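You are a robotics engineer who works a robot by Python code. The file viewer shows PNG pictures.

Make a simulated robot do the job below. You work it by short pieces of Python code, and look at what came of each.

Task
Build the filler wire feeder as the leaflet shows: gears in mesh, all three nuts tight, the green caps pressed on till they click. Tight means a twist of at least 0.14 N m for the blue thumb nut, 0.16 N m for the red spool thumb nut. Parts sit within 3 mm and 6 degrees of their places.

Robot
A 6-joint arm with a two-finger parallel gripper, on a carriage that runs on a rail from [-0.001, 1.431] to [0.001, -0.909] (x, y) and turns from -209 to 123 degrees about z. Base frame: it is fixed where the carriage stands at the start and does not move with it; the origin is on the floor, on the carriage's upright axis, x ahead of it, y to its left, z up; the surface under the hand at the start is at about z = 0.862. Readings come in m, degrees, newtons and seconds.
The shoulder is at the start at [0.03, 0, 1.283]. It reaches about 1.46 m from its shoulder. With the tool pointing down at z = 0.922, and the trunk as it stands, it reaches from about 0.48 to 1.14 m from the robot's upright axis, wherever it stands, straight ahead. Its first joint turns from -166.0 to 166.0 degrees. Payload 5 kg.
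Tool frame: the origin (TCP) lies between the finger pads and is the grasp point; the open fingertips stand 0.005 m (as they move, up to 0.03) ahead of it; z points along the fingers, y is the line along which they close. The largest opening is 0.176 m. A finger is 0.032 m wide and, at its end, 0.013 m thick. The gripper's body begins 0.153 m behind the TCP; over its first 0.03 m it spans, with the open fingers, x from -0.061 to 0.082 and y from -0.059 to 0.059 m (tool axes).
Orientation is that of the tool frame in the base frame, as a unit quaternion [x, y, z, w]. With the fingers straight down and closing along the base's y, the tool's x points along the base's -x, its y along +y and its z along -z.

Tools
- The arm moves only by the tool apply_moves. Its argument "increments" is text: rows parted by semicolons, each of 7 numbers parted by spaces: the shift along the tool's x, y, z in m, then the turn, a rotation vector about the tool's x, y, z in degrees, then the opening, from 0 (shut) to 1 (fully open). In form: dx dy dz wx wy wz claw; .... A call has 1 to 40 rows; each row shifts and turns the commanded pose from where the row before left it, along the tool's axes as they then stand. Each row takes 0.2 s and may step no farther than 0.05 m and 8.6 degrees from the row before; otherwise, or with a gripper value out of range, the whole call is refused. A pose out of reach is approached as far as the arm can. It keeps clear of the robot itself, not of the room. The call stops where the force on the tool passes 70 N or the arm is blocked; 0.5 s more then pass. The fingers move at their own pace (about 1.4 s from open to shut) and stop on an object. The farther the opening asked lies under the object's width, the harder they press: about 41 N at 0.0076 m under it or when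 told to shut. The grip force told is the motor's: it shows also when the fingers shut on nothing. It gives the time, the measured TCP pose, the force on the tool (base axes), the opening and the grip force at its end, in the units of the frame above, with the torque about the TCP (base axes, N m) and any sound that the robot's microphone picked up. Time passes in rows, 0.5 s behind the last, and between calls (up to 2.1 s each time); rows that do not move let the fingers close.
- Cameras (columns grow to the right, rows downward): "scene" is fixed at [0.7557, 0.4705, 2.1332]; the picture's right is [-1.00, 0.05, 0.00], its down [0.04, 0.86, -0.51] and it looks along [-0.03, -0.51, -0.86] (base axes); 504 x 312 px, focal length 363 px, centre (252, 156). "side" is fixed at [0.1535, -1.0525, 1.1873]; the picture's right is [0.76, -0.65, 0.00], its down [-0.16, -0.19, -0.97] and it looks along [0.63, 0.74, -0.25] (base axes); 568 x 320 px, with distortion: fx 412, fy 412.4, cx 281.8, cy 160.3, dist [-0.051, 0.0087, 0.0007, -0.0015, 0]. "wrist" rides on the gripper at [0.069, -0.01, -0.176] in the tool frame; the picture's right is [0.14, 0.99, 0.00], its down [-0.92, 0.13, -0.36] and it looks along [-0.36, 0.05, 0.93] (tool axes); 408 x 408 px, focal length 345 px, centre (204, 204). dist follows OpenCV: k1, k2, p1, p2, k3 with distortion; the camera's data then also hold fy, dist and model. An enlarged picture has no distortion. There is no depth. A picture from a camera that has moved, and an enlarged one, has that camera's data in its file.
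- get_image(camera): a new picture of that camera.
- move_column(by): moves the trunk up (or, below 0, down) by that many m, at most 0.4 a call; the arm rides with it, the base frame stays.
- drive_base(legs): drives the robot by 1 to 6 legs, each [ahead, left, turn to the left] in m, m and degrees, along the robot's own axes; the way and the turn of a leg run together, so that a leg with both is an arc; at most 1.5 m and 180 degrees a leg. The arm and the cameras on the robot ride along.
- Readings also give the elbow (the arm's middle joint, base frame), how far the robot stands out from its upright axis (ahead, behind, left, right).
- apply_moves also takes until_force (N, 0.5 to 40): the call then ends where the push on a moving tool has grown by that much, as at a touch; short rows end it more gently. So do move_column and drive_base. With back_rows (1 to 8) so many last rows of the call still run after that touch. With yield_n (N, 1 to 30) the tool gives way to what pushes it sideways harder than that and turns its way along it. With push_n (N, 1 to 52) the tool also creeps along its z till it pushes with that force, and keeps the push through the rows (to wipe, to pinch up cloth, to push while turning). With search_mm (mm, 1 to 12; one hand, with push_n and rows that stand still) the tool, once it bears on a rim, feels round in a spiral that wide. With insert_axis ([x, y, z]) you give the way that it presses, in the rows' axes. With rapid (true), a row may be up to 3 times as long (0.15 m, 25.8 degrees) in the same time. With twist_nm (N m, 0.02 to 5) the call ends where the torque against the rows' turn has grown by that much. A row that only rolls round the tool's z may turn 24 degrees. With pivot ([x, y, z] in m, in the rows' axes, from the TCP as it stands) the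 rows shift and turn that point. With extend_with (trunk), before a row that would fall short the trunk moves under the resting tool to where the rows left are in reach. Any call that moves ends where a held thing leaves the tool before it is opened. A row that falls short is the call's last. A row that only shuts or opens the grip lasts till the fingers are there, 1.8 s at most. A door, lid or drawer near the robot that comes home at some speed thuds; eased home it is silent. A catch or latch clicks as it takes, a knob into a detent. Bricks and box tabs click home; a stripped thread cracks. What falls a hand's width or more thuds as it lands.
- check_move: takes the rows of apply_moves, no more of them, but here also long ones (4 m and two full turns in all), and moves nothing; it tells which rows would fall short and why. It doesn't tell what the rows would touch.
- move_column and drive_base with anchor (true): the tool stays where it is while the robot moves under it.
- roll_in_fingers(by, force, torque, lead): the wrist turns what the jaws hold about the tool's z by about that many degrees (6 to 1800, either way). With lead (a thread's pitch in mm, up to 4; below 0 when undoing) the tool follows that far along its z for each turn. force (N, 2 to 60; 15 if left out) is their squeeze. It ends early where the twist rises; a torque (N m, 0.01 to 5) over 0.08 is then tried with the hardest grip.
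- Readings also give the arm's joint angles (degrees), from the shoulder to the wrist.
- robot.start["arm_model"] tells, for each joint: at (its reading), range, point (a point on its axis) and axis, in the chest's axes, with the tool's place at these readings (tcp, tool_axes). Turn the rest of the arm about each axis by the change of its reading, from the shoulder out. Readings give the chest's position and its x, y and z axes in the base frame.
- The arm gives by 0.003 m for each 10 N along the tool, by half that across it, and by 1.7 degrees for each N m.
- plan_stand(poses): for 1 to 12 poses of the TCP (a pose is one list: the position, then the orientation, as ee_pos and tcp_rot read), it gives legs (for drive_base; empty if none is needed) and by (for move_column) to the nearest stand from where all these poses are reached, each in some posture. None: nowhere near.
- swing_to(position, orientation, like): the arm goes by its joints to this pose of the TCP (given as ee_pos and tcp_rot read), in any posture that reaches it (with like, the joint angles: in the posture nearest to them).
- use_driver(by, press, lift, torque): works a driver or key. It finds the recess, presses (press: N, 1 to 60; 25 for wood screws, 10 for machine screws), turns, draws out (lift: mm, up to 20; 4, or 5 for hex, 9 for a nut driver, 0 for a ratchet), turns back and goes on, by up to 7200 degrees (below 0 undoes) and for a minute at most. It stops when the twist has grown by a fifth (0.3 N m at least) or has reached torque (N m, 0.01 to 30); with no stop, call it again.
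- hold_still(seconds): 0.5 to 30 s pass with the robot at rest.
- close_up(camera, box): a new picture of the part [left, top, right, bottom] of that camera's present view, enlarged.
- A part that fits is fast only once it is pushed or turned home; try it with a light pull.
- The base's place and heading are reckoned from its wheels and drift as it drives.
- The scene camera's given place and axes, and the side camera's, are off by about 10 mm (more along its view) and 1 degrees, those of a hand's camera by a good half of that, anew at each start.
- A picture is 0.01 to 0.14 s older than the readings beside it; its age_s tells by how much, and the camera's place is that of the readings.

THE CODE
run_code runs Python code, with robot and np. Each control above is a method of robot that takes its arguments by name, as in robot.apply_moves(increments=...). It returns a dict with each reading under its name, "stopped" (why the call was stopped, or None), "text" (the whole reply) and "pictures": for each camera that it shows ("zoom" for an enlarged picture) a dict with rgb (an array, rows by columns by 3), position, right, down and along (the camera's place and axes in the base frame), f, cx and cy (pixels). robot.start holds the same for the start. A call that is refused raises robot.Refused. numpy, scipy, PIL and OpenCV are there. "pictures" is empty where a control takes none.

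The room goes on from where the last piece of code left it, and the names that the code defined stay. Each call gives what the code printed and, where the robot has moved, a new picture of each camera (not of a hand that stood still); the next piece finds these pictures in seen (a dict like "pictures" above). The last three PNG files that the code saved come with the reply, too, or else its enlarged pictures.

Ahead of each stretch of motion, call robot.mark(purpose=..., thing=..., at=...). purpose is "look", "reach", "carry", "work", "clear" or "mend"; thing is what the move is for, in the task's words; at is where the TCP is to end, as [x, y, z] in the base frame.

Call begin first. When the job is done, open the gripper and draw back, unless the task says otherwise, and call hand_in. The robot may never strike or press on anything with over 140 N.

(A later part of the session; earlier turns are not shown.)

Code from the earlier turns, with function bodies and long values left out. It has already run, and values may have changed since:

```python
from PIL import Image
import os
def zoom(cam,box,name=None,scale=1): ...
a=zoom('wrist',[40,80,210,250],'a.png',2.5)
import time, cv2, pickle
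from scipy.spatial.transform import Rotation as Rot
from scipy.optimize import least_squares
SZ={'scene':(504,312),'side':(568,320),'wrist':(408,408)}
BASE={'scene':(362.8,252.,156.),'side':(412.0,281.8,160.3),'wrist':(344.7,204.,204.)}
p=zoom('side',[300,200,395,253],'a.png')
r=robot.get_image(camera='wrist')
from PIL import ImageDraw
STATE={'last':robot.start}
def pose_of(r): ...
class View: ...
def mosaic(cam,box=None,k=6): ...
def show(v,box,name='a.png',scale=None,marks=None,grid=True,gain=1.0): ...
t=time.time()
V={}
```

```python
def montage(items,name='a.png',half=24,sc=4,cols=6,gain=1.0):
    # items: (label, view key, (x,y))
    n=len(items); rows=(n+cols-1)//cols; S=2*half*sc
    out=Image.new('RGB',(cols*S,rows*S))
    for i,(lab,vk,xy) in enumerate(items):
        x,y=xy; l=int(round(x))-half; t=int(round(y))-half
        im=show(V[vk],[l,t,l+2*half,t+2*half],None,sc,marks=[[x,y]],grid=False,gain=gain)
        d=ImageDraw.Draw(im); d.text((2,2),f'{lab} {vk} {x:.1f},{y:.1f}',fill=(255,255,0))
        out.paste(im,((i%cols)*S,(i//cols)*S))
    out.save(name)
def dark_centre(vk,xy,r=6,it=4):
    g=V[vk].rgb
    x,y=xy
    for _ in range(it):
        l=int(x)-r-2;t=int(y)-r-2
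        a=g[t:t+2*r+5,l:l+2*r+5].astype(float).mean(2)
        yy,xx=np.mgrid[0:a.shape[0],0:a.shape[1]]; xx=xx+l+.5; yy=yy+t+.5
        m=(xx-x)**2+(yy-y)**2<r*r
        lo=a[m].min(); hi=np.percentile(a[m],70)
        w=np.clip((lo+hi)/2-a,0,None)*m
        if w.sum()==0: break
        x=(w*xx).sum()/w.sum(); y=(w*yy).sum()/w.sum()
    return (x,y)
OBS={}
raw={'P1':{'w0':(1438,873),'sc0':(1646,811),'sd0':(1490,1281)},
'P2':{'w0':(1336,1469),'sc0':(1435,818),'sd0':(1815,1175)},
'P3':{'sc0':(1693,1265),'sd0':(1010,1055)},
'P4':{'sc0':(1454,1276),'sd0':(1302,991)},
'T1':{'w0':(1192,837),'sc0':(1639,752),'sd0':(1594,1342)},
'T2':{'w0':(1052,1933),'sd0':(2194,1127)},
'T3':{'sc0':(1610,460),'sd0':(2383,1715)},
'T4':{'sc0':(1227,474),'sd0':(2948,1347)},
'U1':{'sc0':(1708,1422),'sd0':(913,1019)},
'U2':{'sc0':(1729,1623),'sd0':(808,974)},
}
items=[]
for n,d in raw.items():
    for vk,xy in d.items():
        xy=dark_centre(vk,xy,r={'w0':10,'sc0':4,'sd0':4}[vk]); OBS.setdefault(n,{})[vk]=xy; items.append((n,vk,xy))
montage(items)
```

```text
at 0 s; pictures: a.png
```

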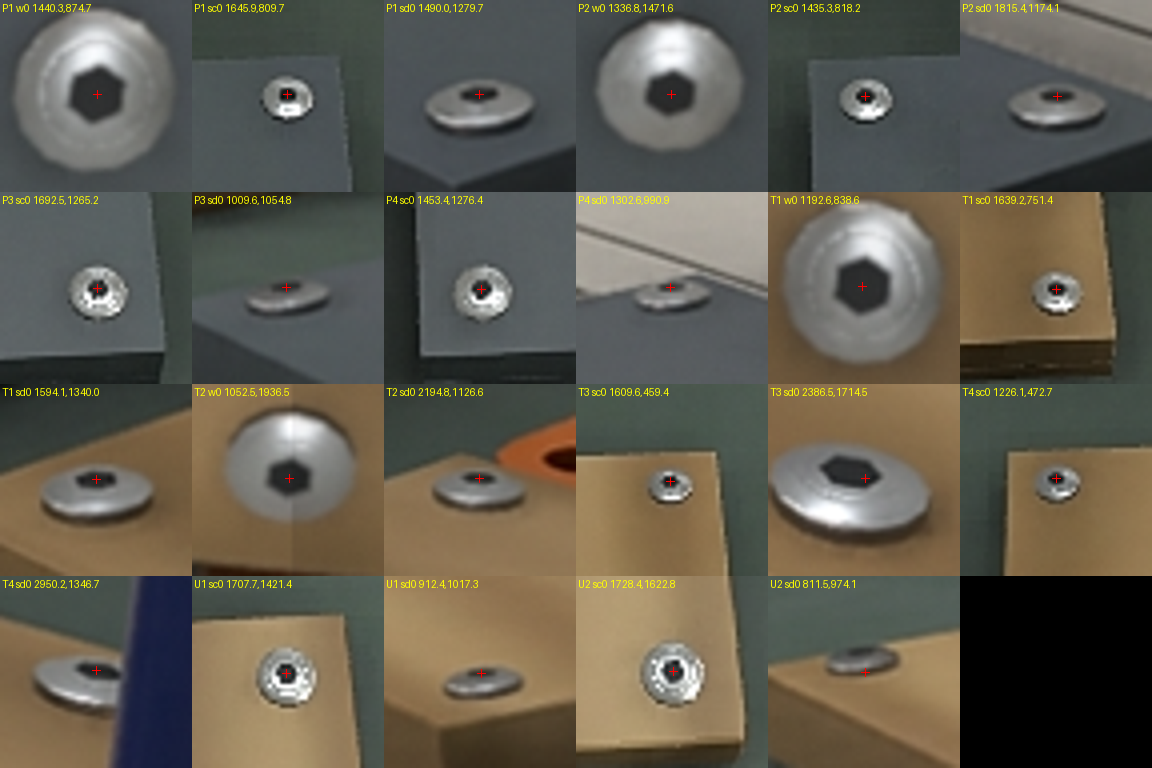

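```python
OBS['T3']['sd0']=(2383.0,1712.8); OBS['U2']['sd0']=(810.5,968.6); OBS['T4']['sd0']=(2950.8,1346.5)
show(V['w0'],[1380,1020,2080,1480],'a.png',scale=2)
show(V['sd0'],[1330,1020,1790,1240],'b.png',scale=3)
show(V['sc0'],[1430,790,1660,1220],'c.png',scale=3)
```

```text
at 0 s; pictures: a.png, b.png, c.png
```

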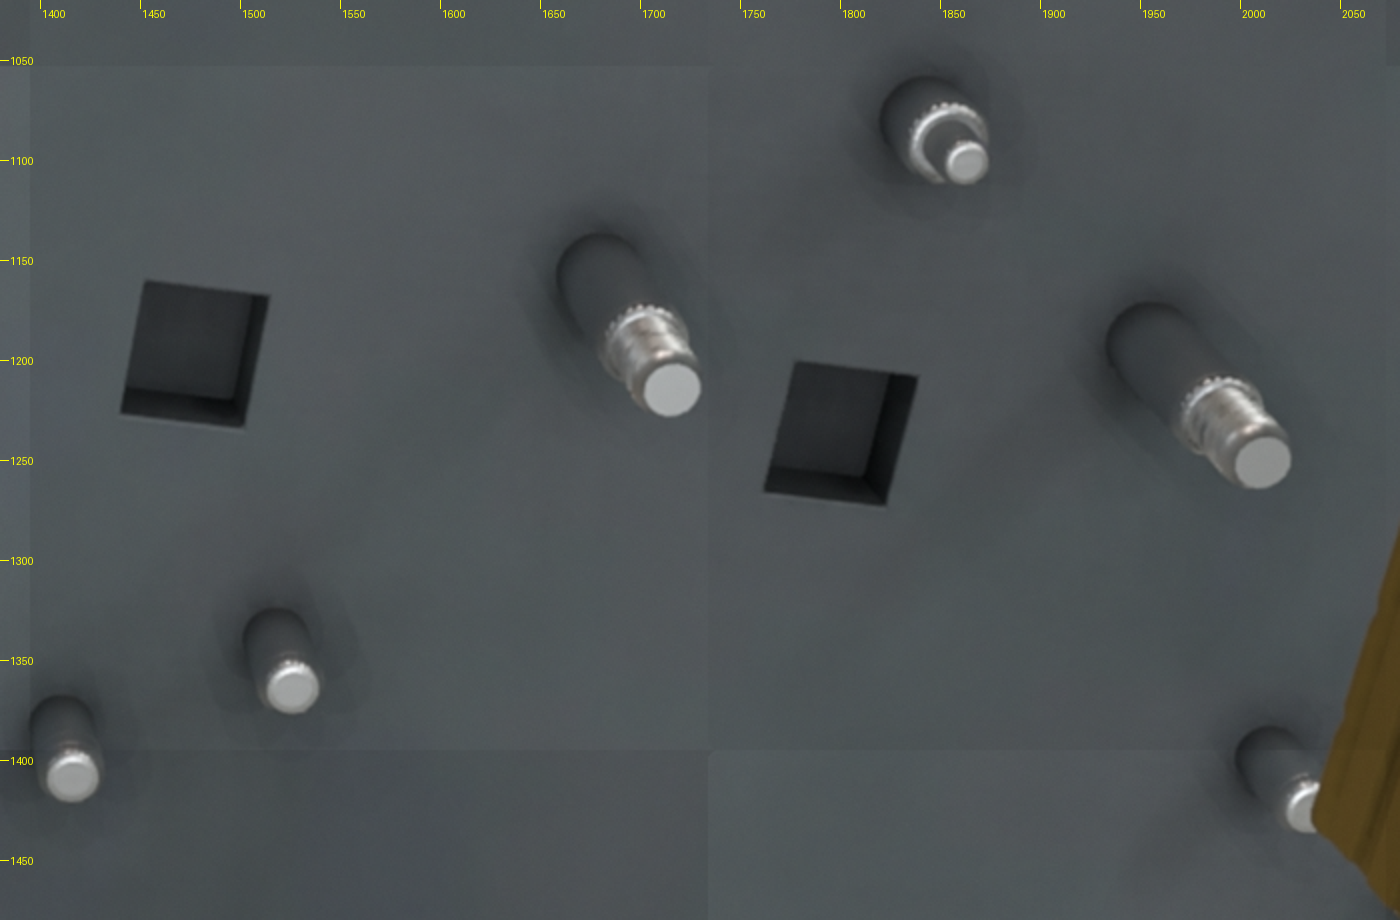

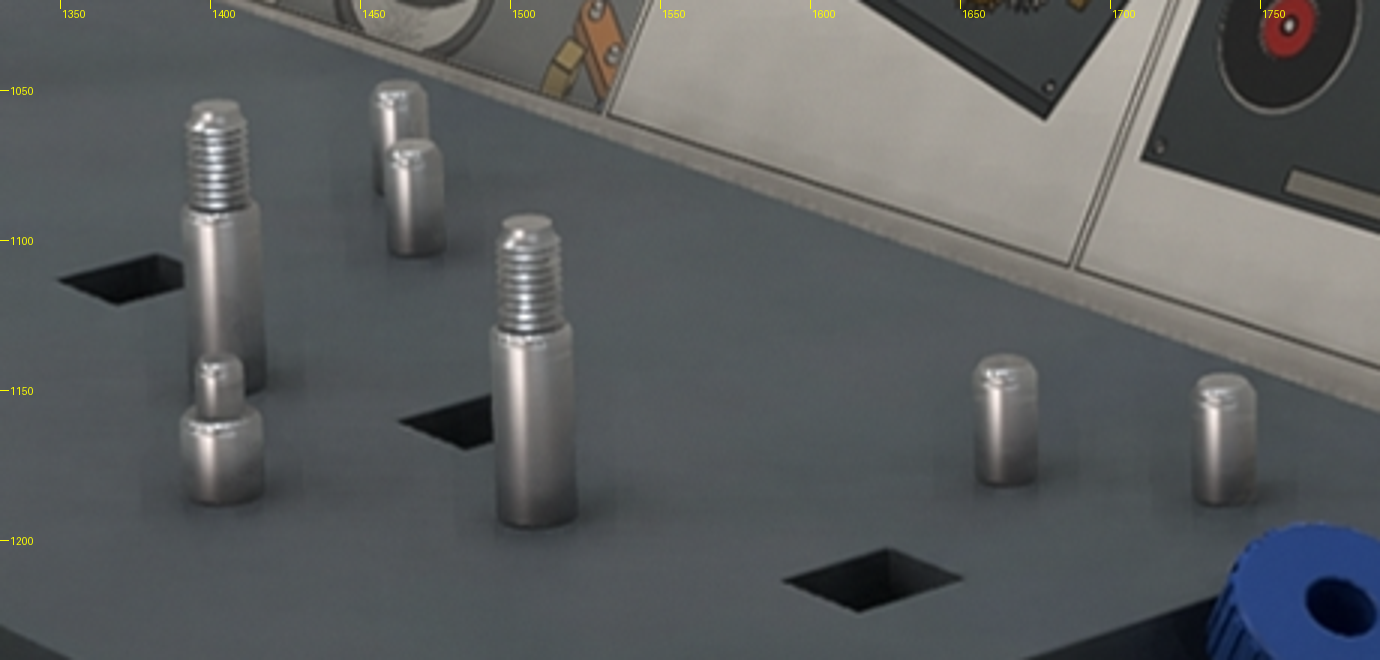

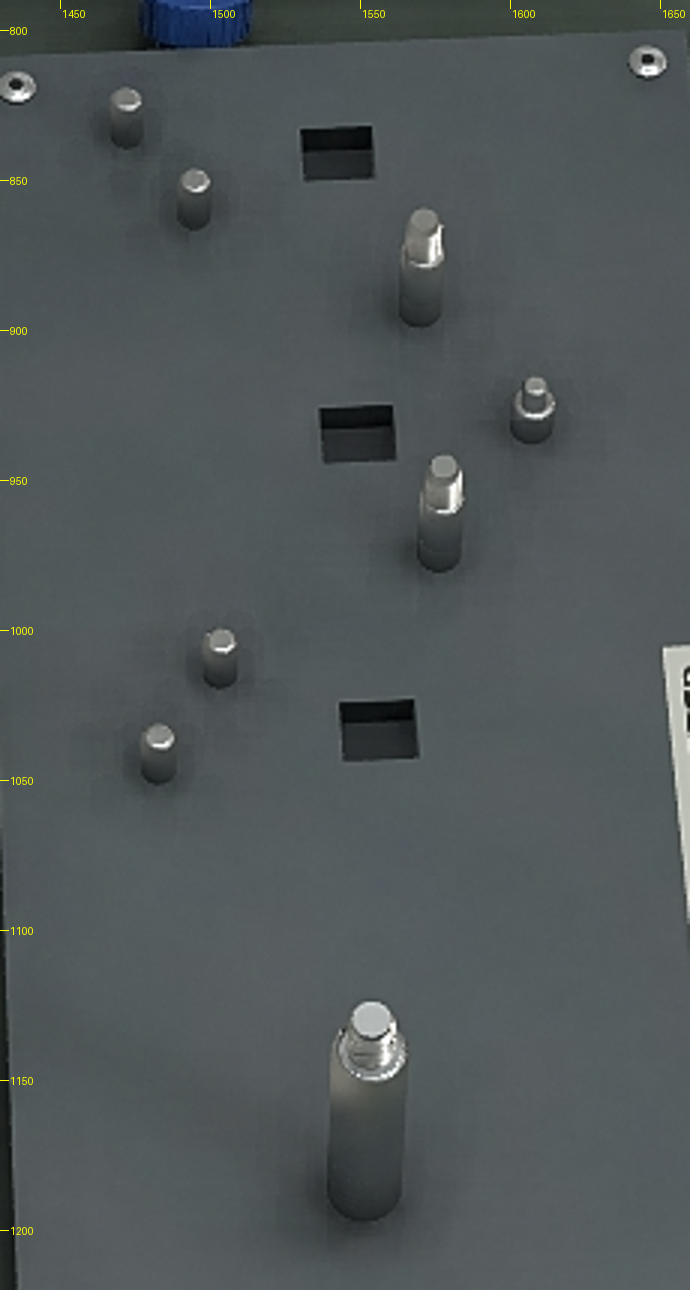

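```python
def addobs(vk,off,sc,d):
    for n,(x,y) in d.items(): OBS.setdefault(n,{})[vk]=(off[0]+x/sc,off[1]+y/sc)
addobs('w0',(1380,1020),2,{'SR':(671,389),'SL':(1262,462),'SI':(967,163),'A1':(293,689),'A2':(72,777),
 'H1a':(145,280),'H1b':(270,295),'H1c':(244,428),'H1d':(120,412),'H2a':(795,360),'H2b':(919,376),'H2c':(886,506),'H2d':(763,491)})
addobs('sd0',(1330,1020),3,{'SL':(215,106),'SR':(527,221),'SI':(218,358),'B1':(414,145),'B2':(399,86),'A1':(1005,360),'A2':(1224,379),
 'H1b':(782,580),'H1a':(858,613),'H1d':(964,578),'H1c':(888,548),'H2b':(398,421),'H2a':(466,450),'H3b':(58,280),'H3a':(118,305),'H3c':(158,254)})
addobs('sc0',(1430,790),3,{'A2':(126,98),'A1':(195,179),'SR':(424,221),'SI':(535,385),'SL':(444,467),'B1':(221,640),'B2':(159,736),'SP':(371,1020),
 'H1d':(300,129),'H1a':(372,126),'H1b':(375,179),'H1c':(303,181),'H2d':(318,408),'H2a':(393,405),'H2b':(396,460),'H2c':(322,463),'H3d':(339,702),'H3a':(415,699),'H3b':(419,758),'H3c':(343,761)})
OBS['SP']['sd0']=(1241,876.5)
# camera corrections: rotation vector (camera axes) and shift (camera axes)
CAL={c:np.zeros(6) for c in SZ}
def campose(v,cal=None):
    c=(cal or CAL)[v.cam]
    R=v.R@Rot.from_rotvec(c[:3]).as_matrix(); p=v.pos+v.R@c[3:]
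    d=getattr(v,'corr',None)
    if d is not None:
        Q=Rot.from_rotvec(d[:3]).as_matrix(); p=Q@(p-v.tp)+v.tp+d[3:]; R=Q@R
    return p,R
def proj(v,P,cal=None):
    if isinstance(v,str): v=V[v]
    p,R=campose(v,cal); q=(np.asarray(P,float)-p)@R
    return np.stack([v.cx+v.f*q[...,0]/q[...,2],v.cy+v.f*q[...,1]/q[...,2]],-1)
def ray(v,xy,cal=None):
    if isinstance(v,str): v=V[v]
    p,R=campose(v,cal); d=R@np.array([(xy[0]-v.cx)/v.f,(xy[1]-v.cy)/v.f,1]); return p,d/np.linalg.norm(d)
def onz(v,xy,z):
    p,d=ray(v,xy); return p+d*(z-p[2])/d[2]
def tri(obs,verbose=False):
    A=np.zeros((3,3));b=np.zeros(3)
    for vk,xy in obs.items():
        p,d=ray(vk,xy); M=np.eye(3)-np.outer(d,d); A+=M;b+=M@p
    X=np.linalg.solve(A,b)
    X=least_squares(lambda X:np.concatenate([proj(vk,X)-xy for vk,xy in obs.items()]),X,x_scale=1e-3).x
    if verbose: print(X,{vk:np.round(proj(vk,X)-xy,1) for vk,xy in obs.items()})
    return X
PT={}
LEVEL=[['P1','P2','P3','P4'],['T1','T2','T3','T4'],['H1a','H1b','H1c','H1d','H2a','H2b','H2c','H2d','H3a','H3b','H3c']]
def bundle(extra=None,verbose=True):
    names=[n for n in OBS if len(OBS[n])>=2]
    cams=list(CAL)
    x0=np.concatenate([CAL[c] for c in cams]+[tri(OBS[n]) for n in names])
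    def un(x):
        return {c:x[6*i:6*i+6] for i,c in enumerate(cams)},{n:x[18+3*i:21+3*i] for i,n in enumerate(names)}
    def res(x):
        cal,P=un(x); r=[]
        for vk in V:
            ns=[n for n in names if vk in OBS[n]]
            if ns: r.append(((proj(vk,np.array([P[n] for n in ns]),cal)-np.array([OBS[n][vk] for n in ns]))/(0.5 if V[vk].cam!='wrist' else 0.8)).ravel())
        for c in cams:
            s=0.55 if c=='wrist' else 1
            r.append(cal[c][:3]/np.radians(0.7*s)); r.append(cal[c][3:]/(np.array([.007,.007,.012])*s))
        for L in LEVEL:
            z=np.array([P[n][2] for n in L if n in P]); r.append((z-z.mean())/0.0001)
        if extra: r.append(extra(cal,P))
        return np.concatenate(r)
    s=least_squares(res,x0,x_scale=1e-3,loss='soft_l1',f_scale=2)
    cal,P=un(s.x); CAL.update(cal); PT.update(P)
    if verbose:
        for c in cams: print(c,np.degrees(cal[c][:3]),cal[c][3:]*1000)
        for n in names: print(n,P[n],{vk:tuple(np.round(proj(vk,P[n])-xy,1).tolist()) for vk,xy in OBS[n].items()})
bundle()
```

```text
scene [ 1.1459  0.0514 -0.2469] [ 7.4783 -2.2884  0.1995]
side [-0.6297  0.141   0.8351] [ 0.5727 10.3701  1.7865]
wrist [-0.2837  0.0548  0.3692] [ 0.6366  3.1534 -3.5902]
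P1 [ 0.6051 -0.425   0.8616] {'w0': (-0.3, -0.3), 'sc0': (-0.1, 0.4), 'sd0': (-0.0, -0.3)}
P2 [ 0.7557 -0.4249  0.8616] {'w0': (0.0, -0.2), 'sc0': (-0.2, -0.0), 'sd0': (0.0, -0.1)}
P3 [ 0.604  -0.074   0.8616] {'sc0': (0.2, 0.2), 'sd0': (0.2, 0.2)}
P4 [ 0.7545 -0.0736  0.8616] {'sc0': (0.3, 0.1), 'sd0': (0.2, -0.2)}
T1 [ 0.6052 -0.4803  0.8575] {'w0': (0.2, -0.2), 'sc0': (0.1, -0.1), 'sd0': (0.2, -0.1)}
T2 [ 0.9111 -0.4799  0.8576] {'w0': (0.2, -0.2), 'sd0': (0.1, -0.0)}
T3 [ 0.6059 -0.7715  0.8576] {'sc0': (-0.2, -0.0), 'sd0': (-0.0, 0.1)}
T4 [ 0.912  -0.7709  0.8576] {'sc0': (0.0, -0.0), 'sd0': (-0.0, -0.0)}
U1 [0.6038 0.0264 0.8576] {'sc0': (0.1, 0.0), 'sd0': (0.1, -0.0)}
U2 [0.6036 0.1469 0.8577] {'sc0': (-0.2, -0.1), 'sd0': (-0.2, 0.0)}
SR [ 0.6636 -0.3576  0.8976] {'w0': (0.4, 0.0), 'sd0': (0.1, 0.2), 'sc0': (-0.1, -0.4)}
SL [ 0.6634 -0.2915  0.8976] {'w0': (0.3, -0.4), 'sd0': (0.3, -0.0), 'sc0': (-0.2, -0.1)}
SI [ 0.6398 -0.3247  0.8774] {'w0': (-0.1, -0.1), 'sd0': (-0.0, -0.1), 'sc0': (-0.0, 0.1)}
A1 [ 0.7147 -0.3867  0.875 ] {'w0': (-0.2, 0.2), 'sd0': (-0.3, 0.0), 'sc0': (-0.1, -0.0)}
A2 [ 0.7297 -0.4106  0.875 ] {'w0': (-0.2, 0.7), 'sd0': (-0.3, 0.2), 'sc0': (0.1, -0.2)}
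H1a [ 0.6716 -0.4102  0.8595] {'w0': (0.1, -0.2), 'sd0': (0.2, 0.1), 'sc0': (-0.0, 0.2)}
H1b [ 0.6718 -0.3954  0.8595] {'w0': (-0.3, 0.6), 'sd0': (-0.4, 0.1), 'sc0': (0.0, -0.2)}
H1c [ 0.6886 -0.3953  0.8595] {'w0': (-0.1, -0.2), 'sd0': (0.2, -0.4), 'sc0': (0.3, 0.2)}
H1d [ 0.6884 -0.4102  0.8595] {'w0': (0.7, -0.3), 'sd0': (0.8, 0.2), 'sc0': (0.4, 0.2)}
H2a [ 0.6715 -0.3322  0.8595] {'w0': (0.0, 0.0), 'sd0': (-0.1, 0.1), 'sc0': (-0.2, -0.1)}
H2b [ 0.6716 -0.3172  0.8595] {'w0': (-0.4, 0.3), 'sd0': (-0.4, -0.0), 'sc0': (-0.0, 0.0)}
H2c [ 0.6884 -0.3171  0.8595] {'w0': (-0.2, 0.2), 'sc0': (0.3, 0.2)}
H2d [ 0.6885 -0.3321  0.8595] {'w0': (-0.1, 0.3), 'sc0': (0.3, 0.0)}
B1 [ 0.7145 -0.2627  0.8747] {'sd0': (-0.2, 0.1), 'sc0': (-0.3, -0.2)}
B2 [ 0.7293 -0.2388  0.8746] {'sd0': (-0.2, 0.1), 'sc0': (-0.2, -0.1)}
H3b [ 0.6715 -0.2391  0.8595] {'sd0': (-0.3, -0.0), 'sc0': (-0.4, -0.3)}
H3a [ 0.6713 -0.254   0.8595] {'sd0': (-0.1, 0.2), 'sc0': (-0.2, -0.0)}
H3c [ 0.6881 -0.239   0.8595] {'sd0': (0.1, -0.3), 'sc0': (0.2, -0.0)}
SP [ 0.6895 -0.1345  0.938 ] {'sc0': (0.2, 0.1), 'sd0': (0.2, -0.0)}
at 0 s; pictures: none, as the robot has not moved
```

```python
PR={'W1':{'w0':(937,809),'sc0':(1634,684),'sd0':(1710,1372)},
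'W2':{'w0':(462,646),'sc0':(1650,582),'sd0':(1907,1528)},
'G':{'w0':(482,1056),'sc0':(1534,588),'sd0':(2110,1407)},
'R1':{'w0':(922,1325),'sc0':(1472,694),'sd0':(1967,1243)},
'R2':{'w0':(617,2075),'sd0':(2554,1162)},
'N1':{'w0':(61,905),'sc0':(1559,494),'sd0':(2315,1522)},
'N2':{'w0':(1256,1297),'sc0':(1496,785),'sd0':(1776,1215)},
'K1':{'w0':(647,1671),'sc0':(1328,634),'sd0':(2308,1214)},
'K2':{'w0':(281,1851),'sc0':(1239,543),'sd0':(2670,1239)},
'C1':{'w0':(413,1560),'sc0':(1357,574),'sd0':(2425,1291)},
'C2':{'w0':(66,1580),'sc0':(1334,492),'sd0':(2708,1358)},
'C3':{'sc0':(977,614),'sd0':(2799,1118)},
'L1a':{'w0':(1067,1156),'sc0':(1534,726),'sd0':(1812,1269)},
'L1b':{'w0':(949,1122),'sc0':(1539,696),'sd0':(1856,1300)},
'L1p':{'w0':(786,1106),'sc0':(1546,642),'sd0':(1918,1272)},
'L2a':{'w0':(1056,1990),'sd0':(2222,1121)},
'L2b':{'w0':(1049,2067),'sd0':(2265,1107)},
'L2p':{'w0':(1036,2217),'sc0':(1099,763),'sd0':(2310,1041)},
'Q1':{'sc0':(1383,409),'sd0':(2882,1400)},
'Q2':{'sc0':(1030,603),'sd0':(2693,1047)},
'Q3':{'sc0':(1001,845),'sd0':(2245,944)},
'BW':{'sc0':(1531,1518),'sd0':(1066,925)},
'RN':{'sc0':(1429,1703),'sd0':(1088,896)},
}
items=[]
for n,d in PR.items():
    print(n,end=' '); X=tri(d,True); PT[n]=X
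    for vk in d: items.append((n,vk,proj(vk,X)))
montage(items[:30],'a.png',half=50,sc=2,cols=6); montage(items[30:],'b.png',half=50,sc=2,cols=6)
```

```text
W1 [ 0.6048 -0.5364  0.8653] {'w0': array([-0.3,  0.3]), 'sc0': array([0.3, 0.2]), 'sd0': array([-0.4,  0.1])}
W2 [ 0.5842 -0.6396  0.8613] {'w0': array([ 1.2, -0.9]), 'sc0': array([ 0.3, -1.3]), 'sd0': array([ 1.6, -0.4])}
G [ 0.6738 -0.6338  0.8656] {'w0': array([ 0.8, -0.5]), 'sc0': array([ 0. , -1.1]), 'sd0': array([ 0.8, -0.2])}
R1 [ 0.7249 -0.5291  0.8719] {'w0': array([-0.2,  1.1]), 'sc0': array([ 0.4, -1.7]), 'sd0': array([-1.4,  1.3])}
R2 [ 0.9764 -0.5977  0.8573] {'w0': array([-0.2,  0.3]), 'sd0': array([-0.4,  0.3])}
N1 [ 0.6489 -0.722   0.8723] {'w0': array([ 1.4, -1.4]), 'sc0': array([ 0.9, -0.1]), 'sd0': array([ 2.3, -1.2])}
N2 [ 0.7107 -0.4514  0.8641] {'w0': array([0.2, 0.7]), 'sc0': array([ 0.5, -1.4]), 'sd0': array([-0.5,  0.9])}
K1 [ 0.8296 -0.5902  0.872 ] {'w0': array([-0.2,  1.3]), 'sc0': array([ 1.3, -1. ]), 'sd0': array([-0.9,  1.4])}
K2 [ 0.8985 -0.6839  0.8712] {'w0': array([-1. ,  1.5]), 'sc0': array([ 0.3, -0.4]), 'sd0': array([-1.8,  1.8])}
C1 [ 0.8076 -0.6501  0.8681] {'w0': array([-1.5,  2. ]), 'sc0': array([1.2, 0.6]), 'sd0': array([-2.2,  1.8])}
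C2 [ 0.8246 -0.7357  0.8681] {'w0': array([-1.1,  1.8]), 'sc0': array([1.2, 0.4]), 'sd0': array([-1.6,  1.7])}
C3 [ 1.0982 -0.634   0.8558] {'sc0': array([0.4, 0.7]), 'sd0': array([ 0.3, -0.3])}
L1a [ 0.6806 -0.5002  0.8664] {'w0': array([-1.5,  1.8]), 'sc0': array([0.6, 0.1]), 'sd0': array([-2.9,  1.1])}
L1b [ 0.6756 -0.5276  0.8658] {'w0': array([ 0.2, -0.3]), 'sc0': array([0.4, 0.7]), 'sd0': array([ 0.8, -0.4])}
L1p [ 0.669  -0.5612  0.8872] {'w0': array([ 0.3, -0.4]), 'sc0': array([0.2, 0.3]), 'sd0': array([ 0.8, -0.3])}
L2a [ 0.9326 -0.477   0.8542] {'w0': array([ 0., -0.]), 'sd0': array([ 0.1, -0. ])}
L2b [ 0.9617 -0.4762  0.8531] {'w0': array([-0.4,  0.5]), 'sd0': array([-0.8,  0.5])}
L2p [ 0.9947 -0.4745  0.875 ] {'w0': array([ 0.6, -0.9]), 'sc0': array([0.1, 0.4]), 'sd0': array([ 1.5, -1.3])}
Q1 [ 0.7853 -0.8027  0.8905] {'sc0': array([-0.4, -0.6]), 'sd0': array([-0.2,  0.1])}
Q2 [ 1.0497 -0.6118  0.8908] {'sc0': array([1. , 1.6]), 'sd0': array([ 0.8, -0.6])}
Q3 [ 1.0551 -0.395   0.8907] {'sc0': array([0.8, 0.9]), 'sd0': array([ 0.7, -0.4])}
BW [0.7141 0.085  0.8722] {'sc0': array([0.7, 0.3]), 'sd0': array([ 0.6, -0.1])}
RN [0.7773 0.1839 0.8599] {'sc0': array([0.2, 0.1]), 'sd0': array([ 0.2, -0. ])}
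at 0 s; pictures: a.png, b.png
```

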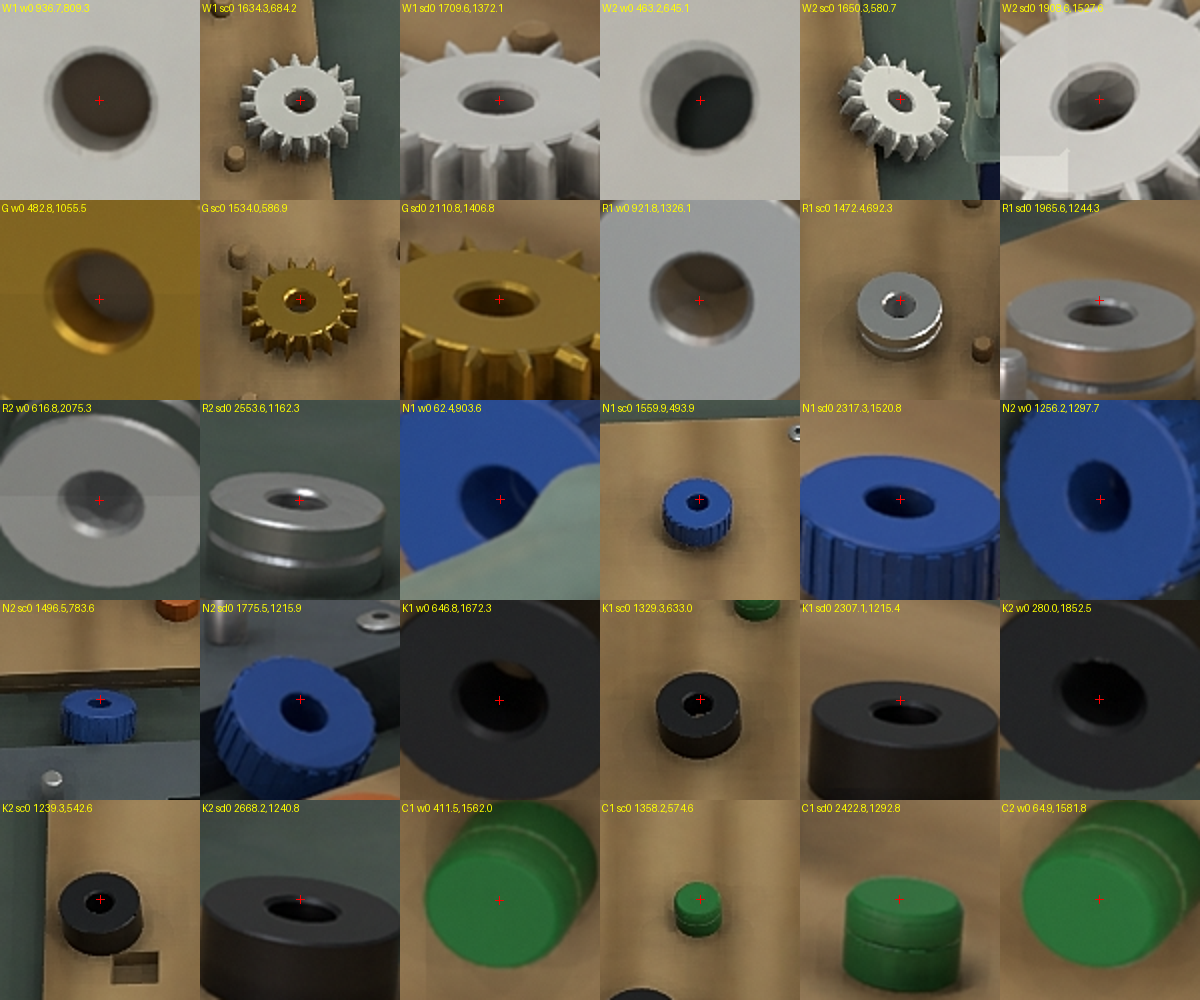

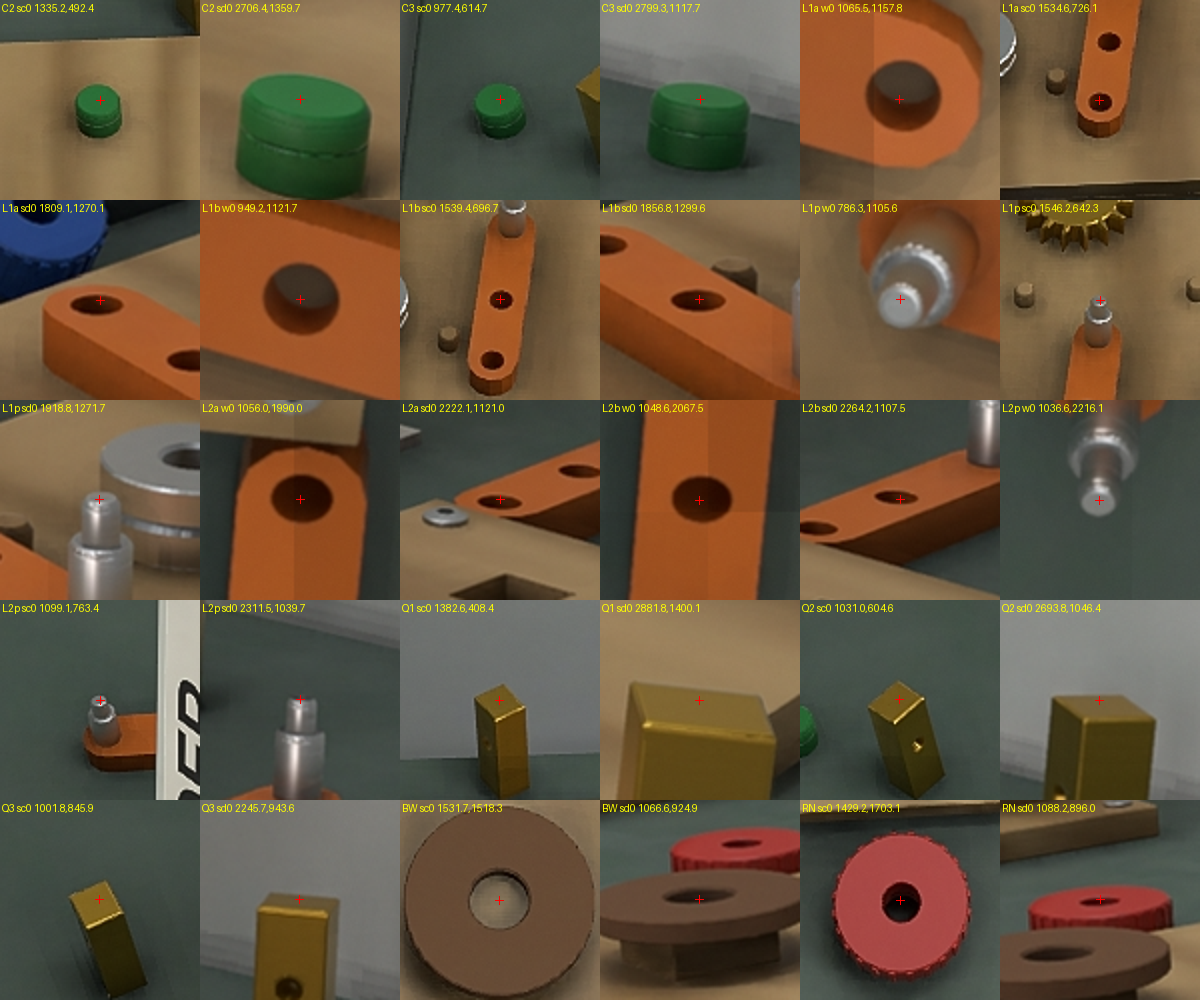

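```python
V['sd0g']=mosaic('side',[180,0,340,100])
V['sc0g']=mosaic('scene',[250,0,330,110])
tp,tR=pose_of(robot.start)
def tool2w(q,tp,tR): return tp+tR.apply(np.asarray(q,float))
pts=[[0,0,0]]+[[sx*0.016,sy*0.088,0.005] for sx in(-1,1) for sy in (-1,1)]
show(V['sd0g'],[1150,0,1950,560],'a.png',scale=1.7,marks=[proj('sd0g',tool2w(pts,tp,tR))])
show(V['sc0g'],[1520,0,1950,660],'b.png',scale=1.7,marks=[proj('sc0g',tool2w(pts,tp,tR))])
show(V['sc0'],[1060,1450,1500,1760],'c.png',scale=3,gain=1.6)
```

```text
at 0 s; pictures: a.png, b.png, c.png
```

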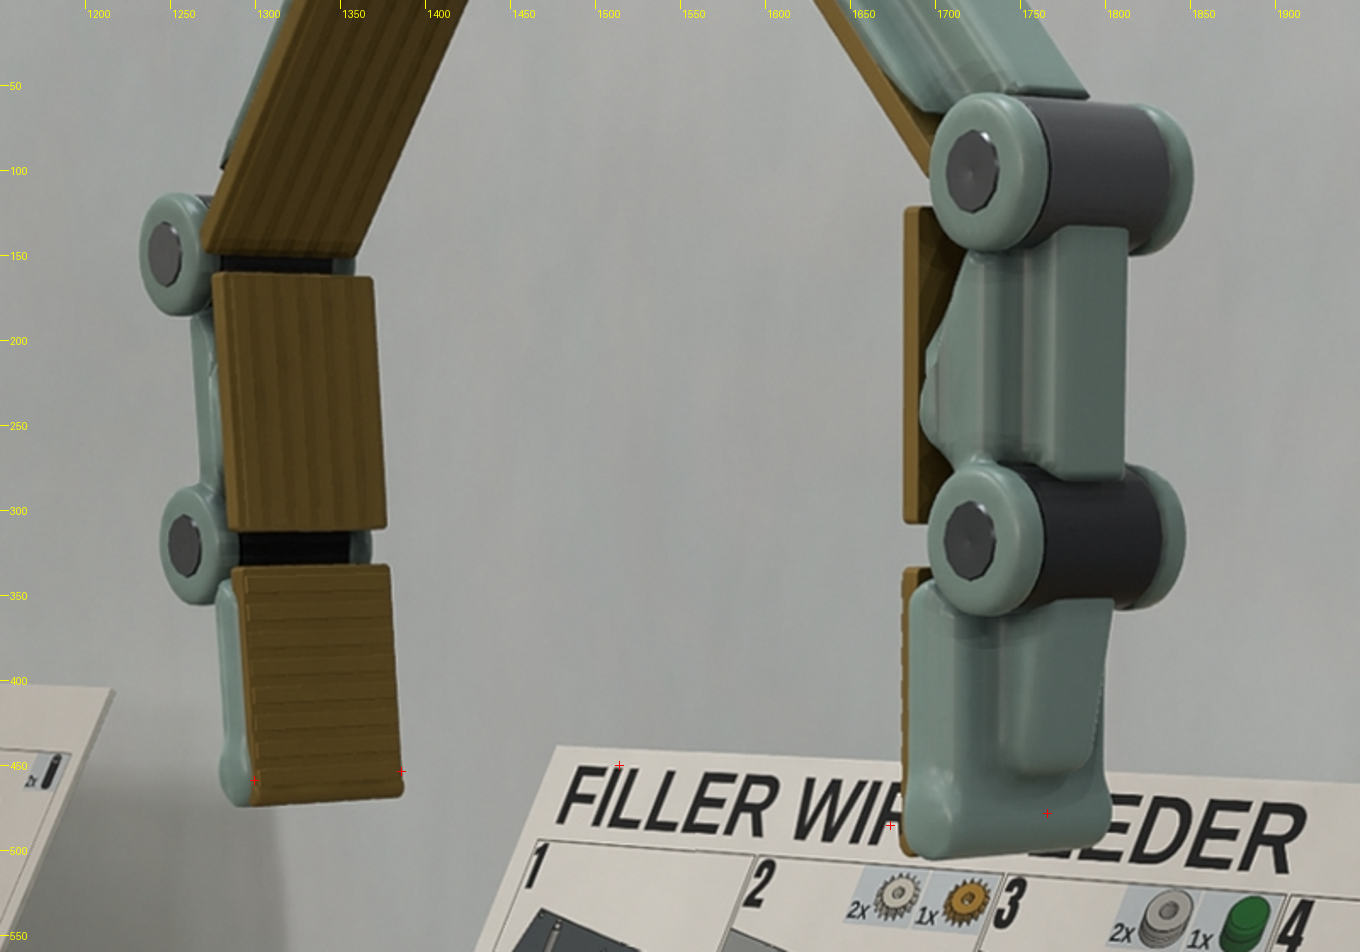

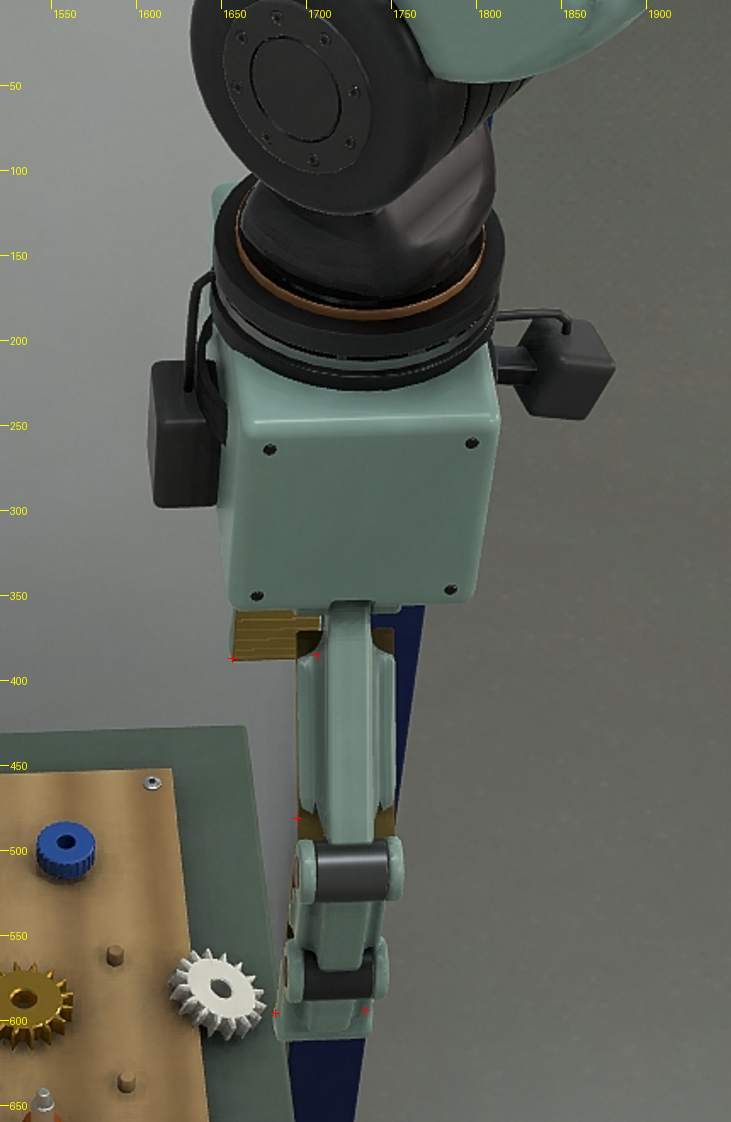

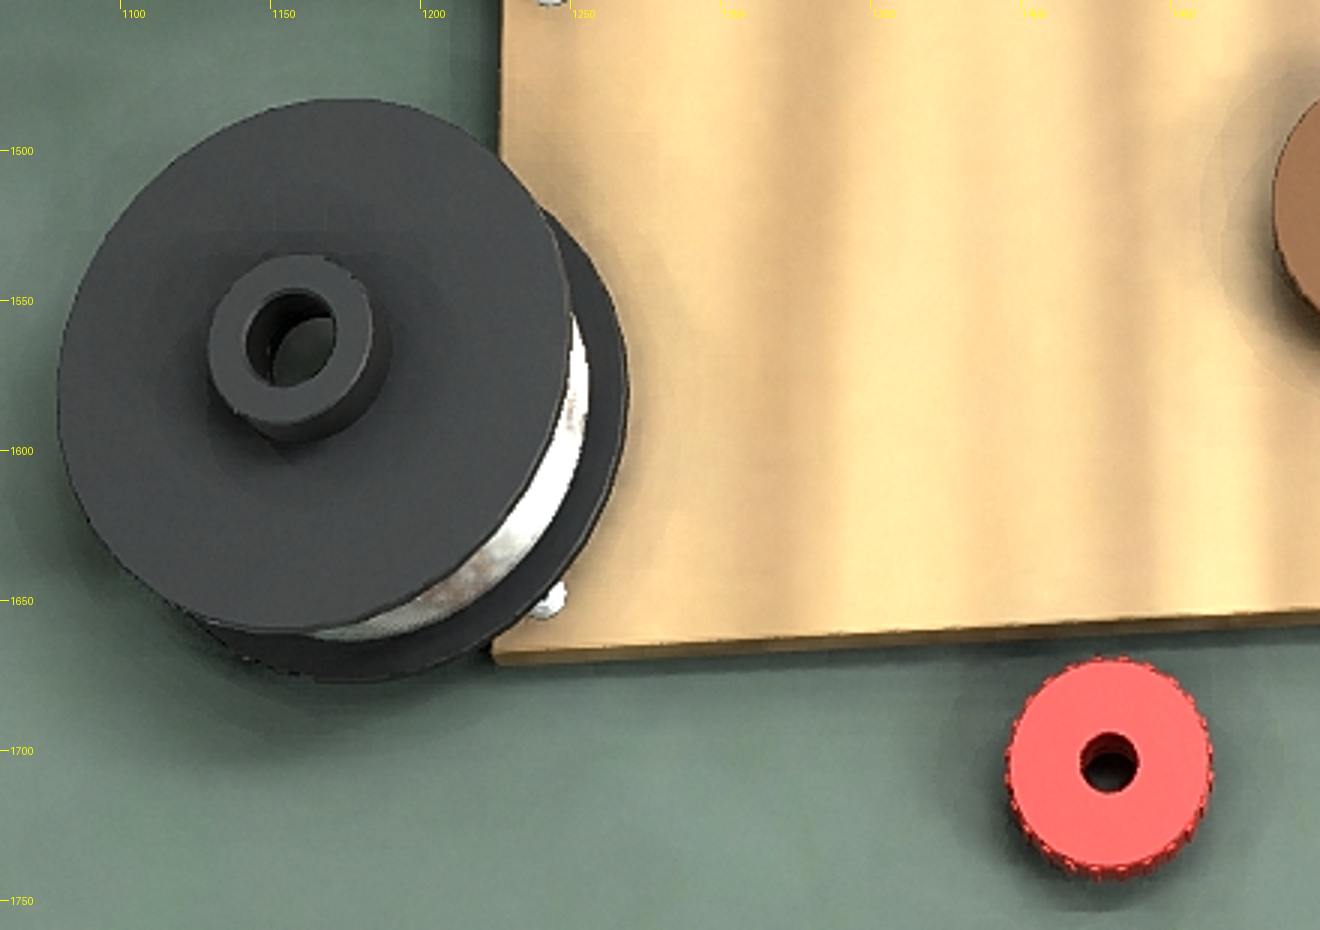

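```python
V['scA']=mosaic('scene',None,k=2)
V['sdA']=mosaic('side',None,k=2)
show(V['scA'],[0,0,1008,624],'a.png',scale=1.4); show(V['sdA'],[0,0,1136,640],'b.png',scale=1.25)
show(V['w0'],[0,0,2448,900],'c.png',scale=0.55,gain=1.4)
```

```text
at 0 s; pictures: a.png, b.png, c.png
```

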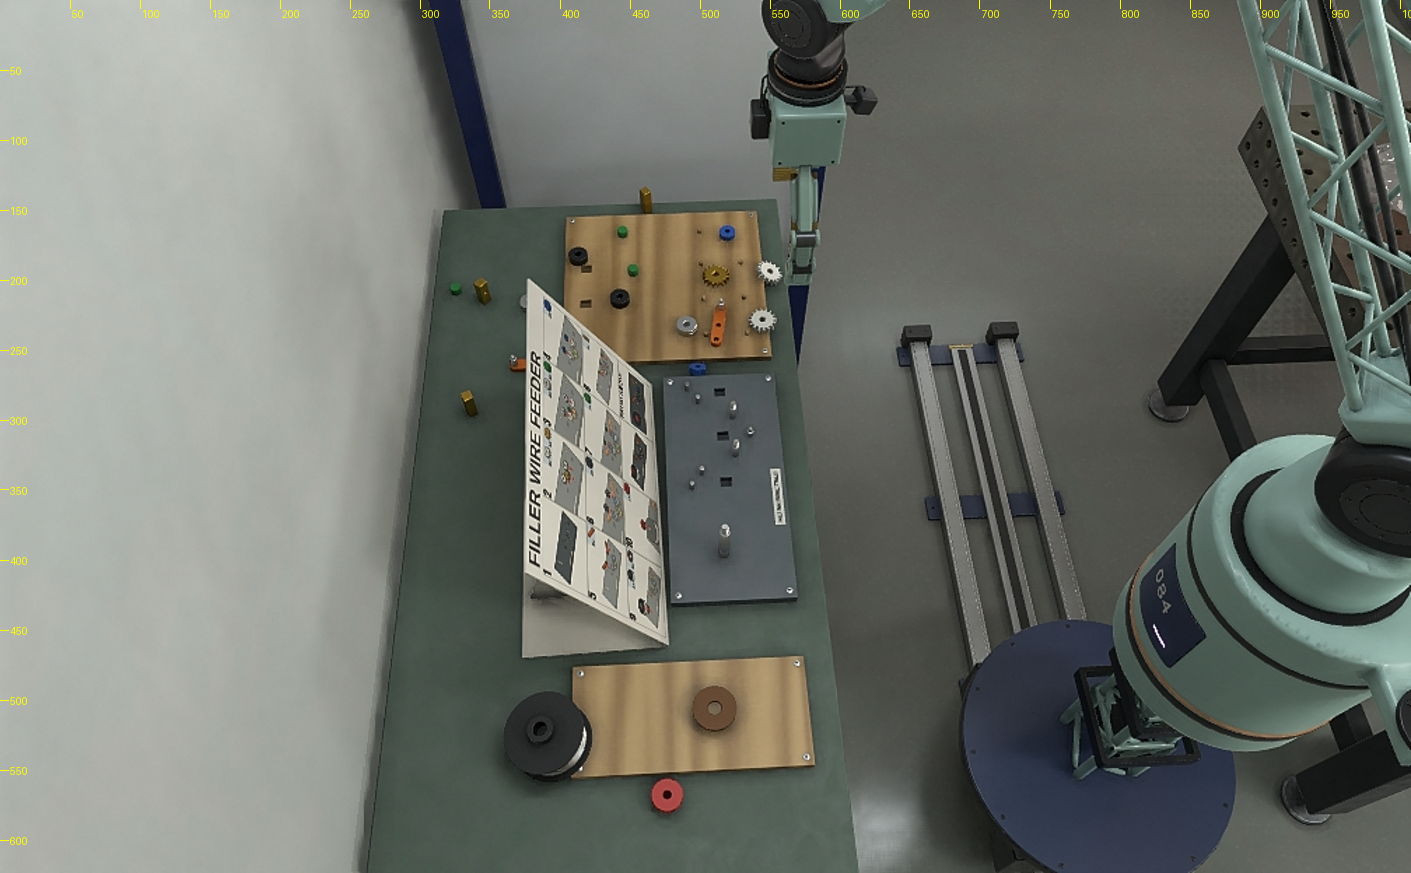

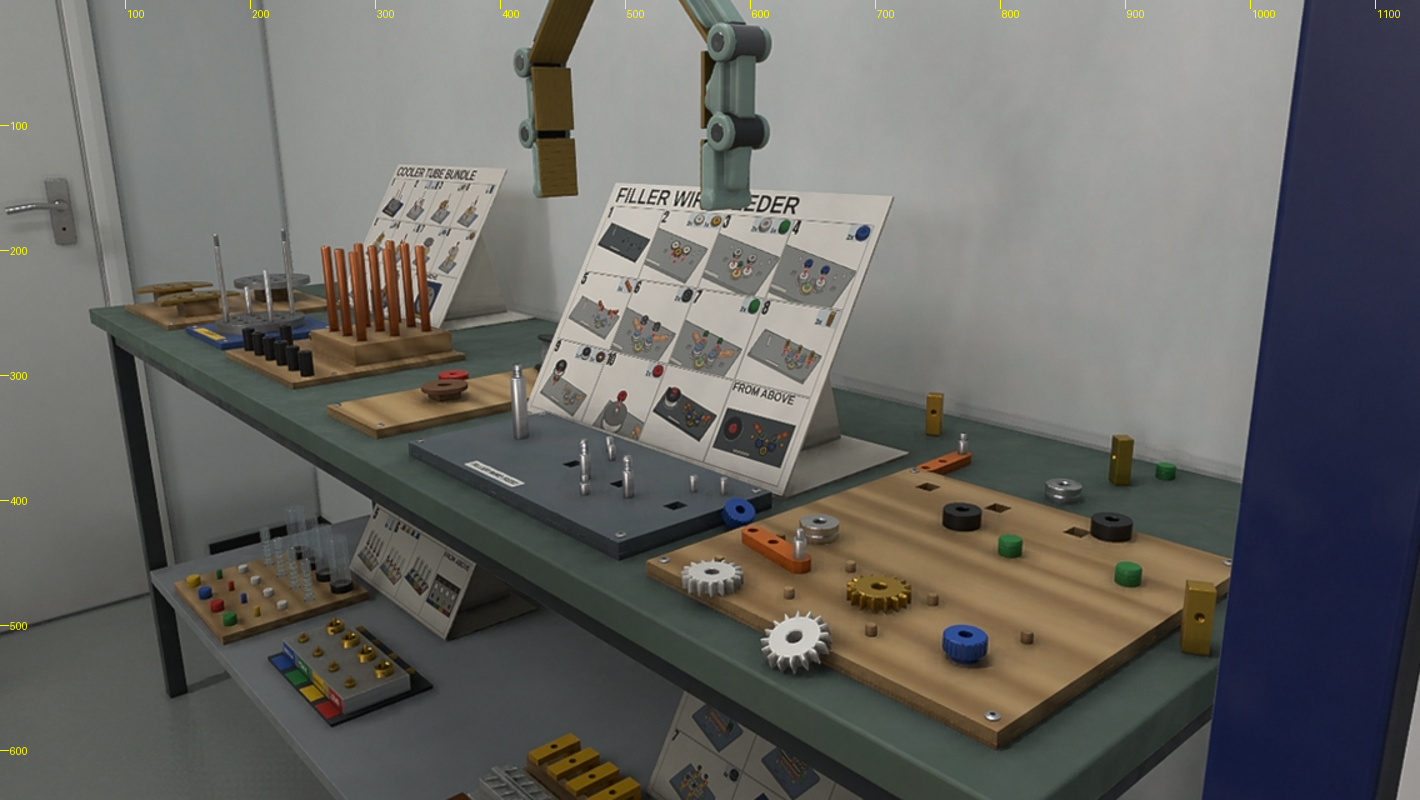

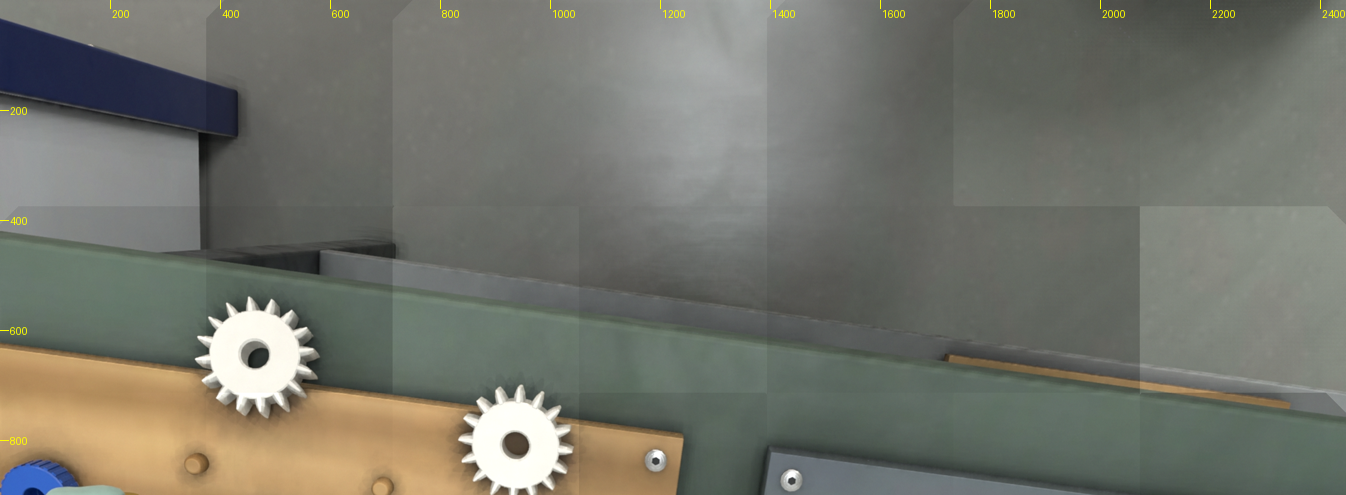

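```python
print('post foot',onz('w0',(432,165),0),onz('w0',(432,248),0),'panel foot',onz('w0',(362,245),0.0))
print('leaflet top -y',tri({'scA':(527/1.4,278/1.4),'sdA':(893/1.25,196/1.25)},True))
print('leaflet top +y',tri({'scA':(524/1.4,572/1.4),'sdA':(615/1.25,183/1.25)},True))
zt=0.8435
print('leaflet foot',onz('sdA',(782/1.25,492/1.25),zt),onz('scA',(669/1.4,645/1.4),zt),'base back',onz('sdA',(908/1.25,453/1.25),zt),onz('scA',(522/1.4,658/1.4),zt))
print('table corners',onz('scA',(443/1.4,211/1.4),zt),onz('scA',(777/1.4,199/1.4),zt),onz('scA',(367/1.4,872/1.4),zt),onz('scA',(858/1.4,872/1.4),zt))
for y in(-0.9,-0.92,-0.95):
    for xy in [(1300/1.25,10/1.25),(1205/1.25,790/1.25)]:
        p,d=ray('sdA',xy); print(y,p+d*(y-p[1])/d[1])
    for xy in [(460/1.4,0),(432/1.4,0),(505/1.4,207/1.4),(482/1.4,207/1.4)]:
        p,d=ray('scA',xy); print('  far post',p+d*(y-p[1])/d[1])
show(V['sd0'],[2000,700,3000,1300],'a.png',gain=1.3)
show(V['scA'],[200,0,500,624],'b.png',gain=1.0)
```

```text
post foot [ 0.4477 -0.9455  0.    ] [ 0.4909 -0.9458  0.    ] panel foot [ 0.4947 -0.9857  0.    ]
[ 0.9358 -0.4238  1.1101] {'scA': array([0.5, 0.7]), 'sdA': array([ 0.4, -0.3])}
leaflet top -y [ 0.9358 -0.4238  1.1101]
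[ 0.9205 -0.0029  1.1097] {'scA': array([0.6, 0.5]), 'sdA': array([ 0.7, -0.3])}
leaflet top +y [ 0.9205 -0.0029  1.1097]
leaflet foot [ 0.8023 -0.4108  0.8435] [ 0.7695 -0.0117  0.8435] base back [ 0.9819 -0.4171  0.8435] [ 0.9635 -0.003   0.8435]
table corners [ 1.1382 -0.8175  0.8435] [ 0.5562 -0.8197  0.8435] [1.1339 0.2513 0.8435] [0.5547 0.2793 0.8435]
-0.9 [ 0.5655 -0.9     1.2131]
-0.9 [ 0.5707 -0.9     0.8941]
  far post [ 1.045  -0.9     1.1932]
  far post [ 1.0862 -0.9     1.1945]
  far post [ 1.0483 -0.9     0.7657]
  far post [ 1.0902 -0.9     0.7676]
-0.92 [ 0.5118 -0.92    1.2084]
-0.92 [ 0.5163 -0.92    0.9309]
  far post [ 1.0494 -0.92    1.1794]
  far post [ 1.0911 -0.92    1.1807]
  far post [ 1.0527 -0.92    0.7457]
  far post [ 1.0952 -0.92    0.7476]
-0.95 [ 0.4313 -0.95    1.2013]
-0.95 [ 0.4348 -0.95    0.9862]
  far post [ 1.0559 -0.95    1.1588]
  far post [ 1.0985 -0.95    1.1601]
  far post [ 1.0593 -0.95    0.7157]
  far post [ 1.1027 -0.95    0.7177]
at 0 s; pictures: a.png, b.png
```

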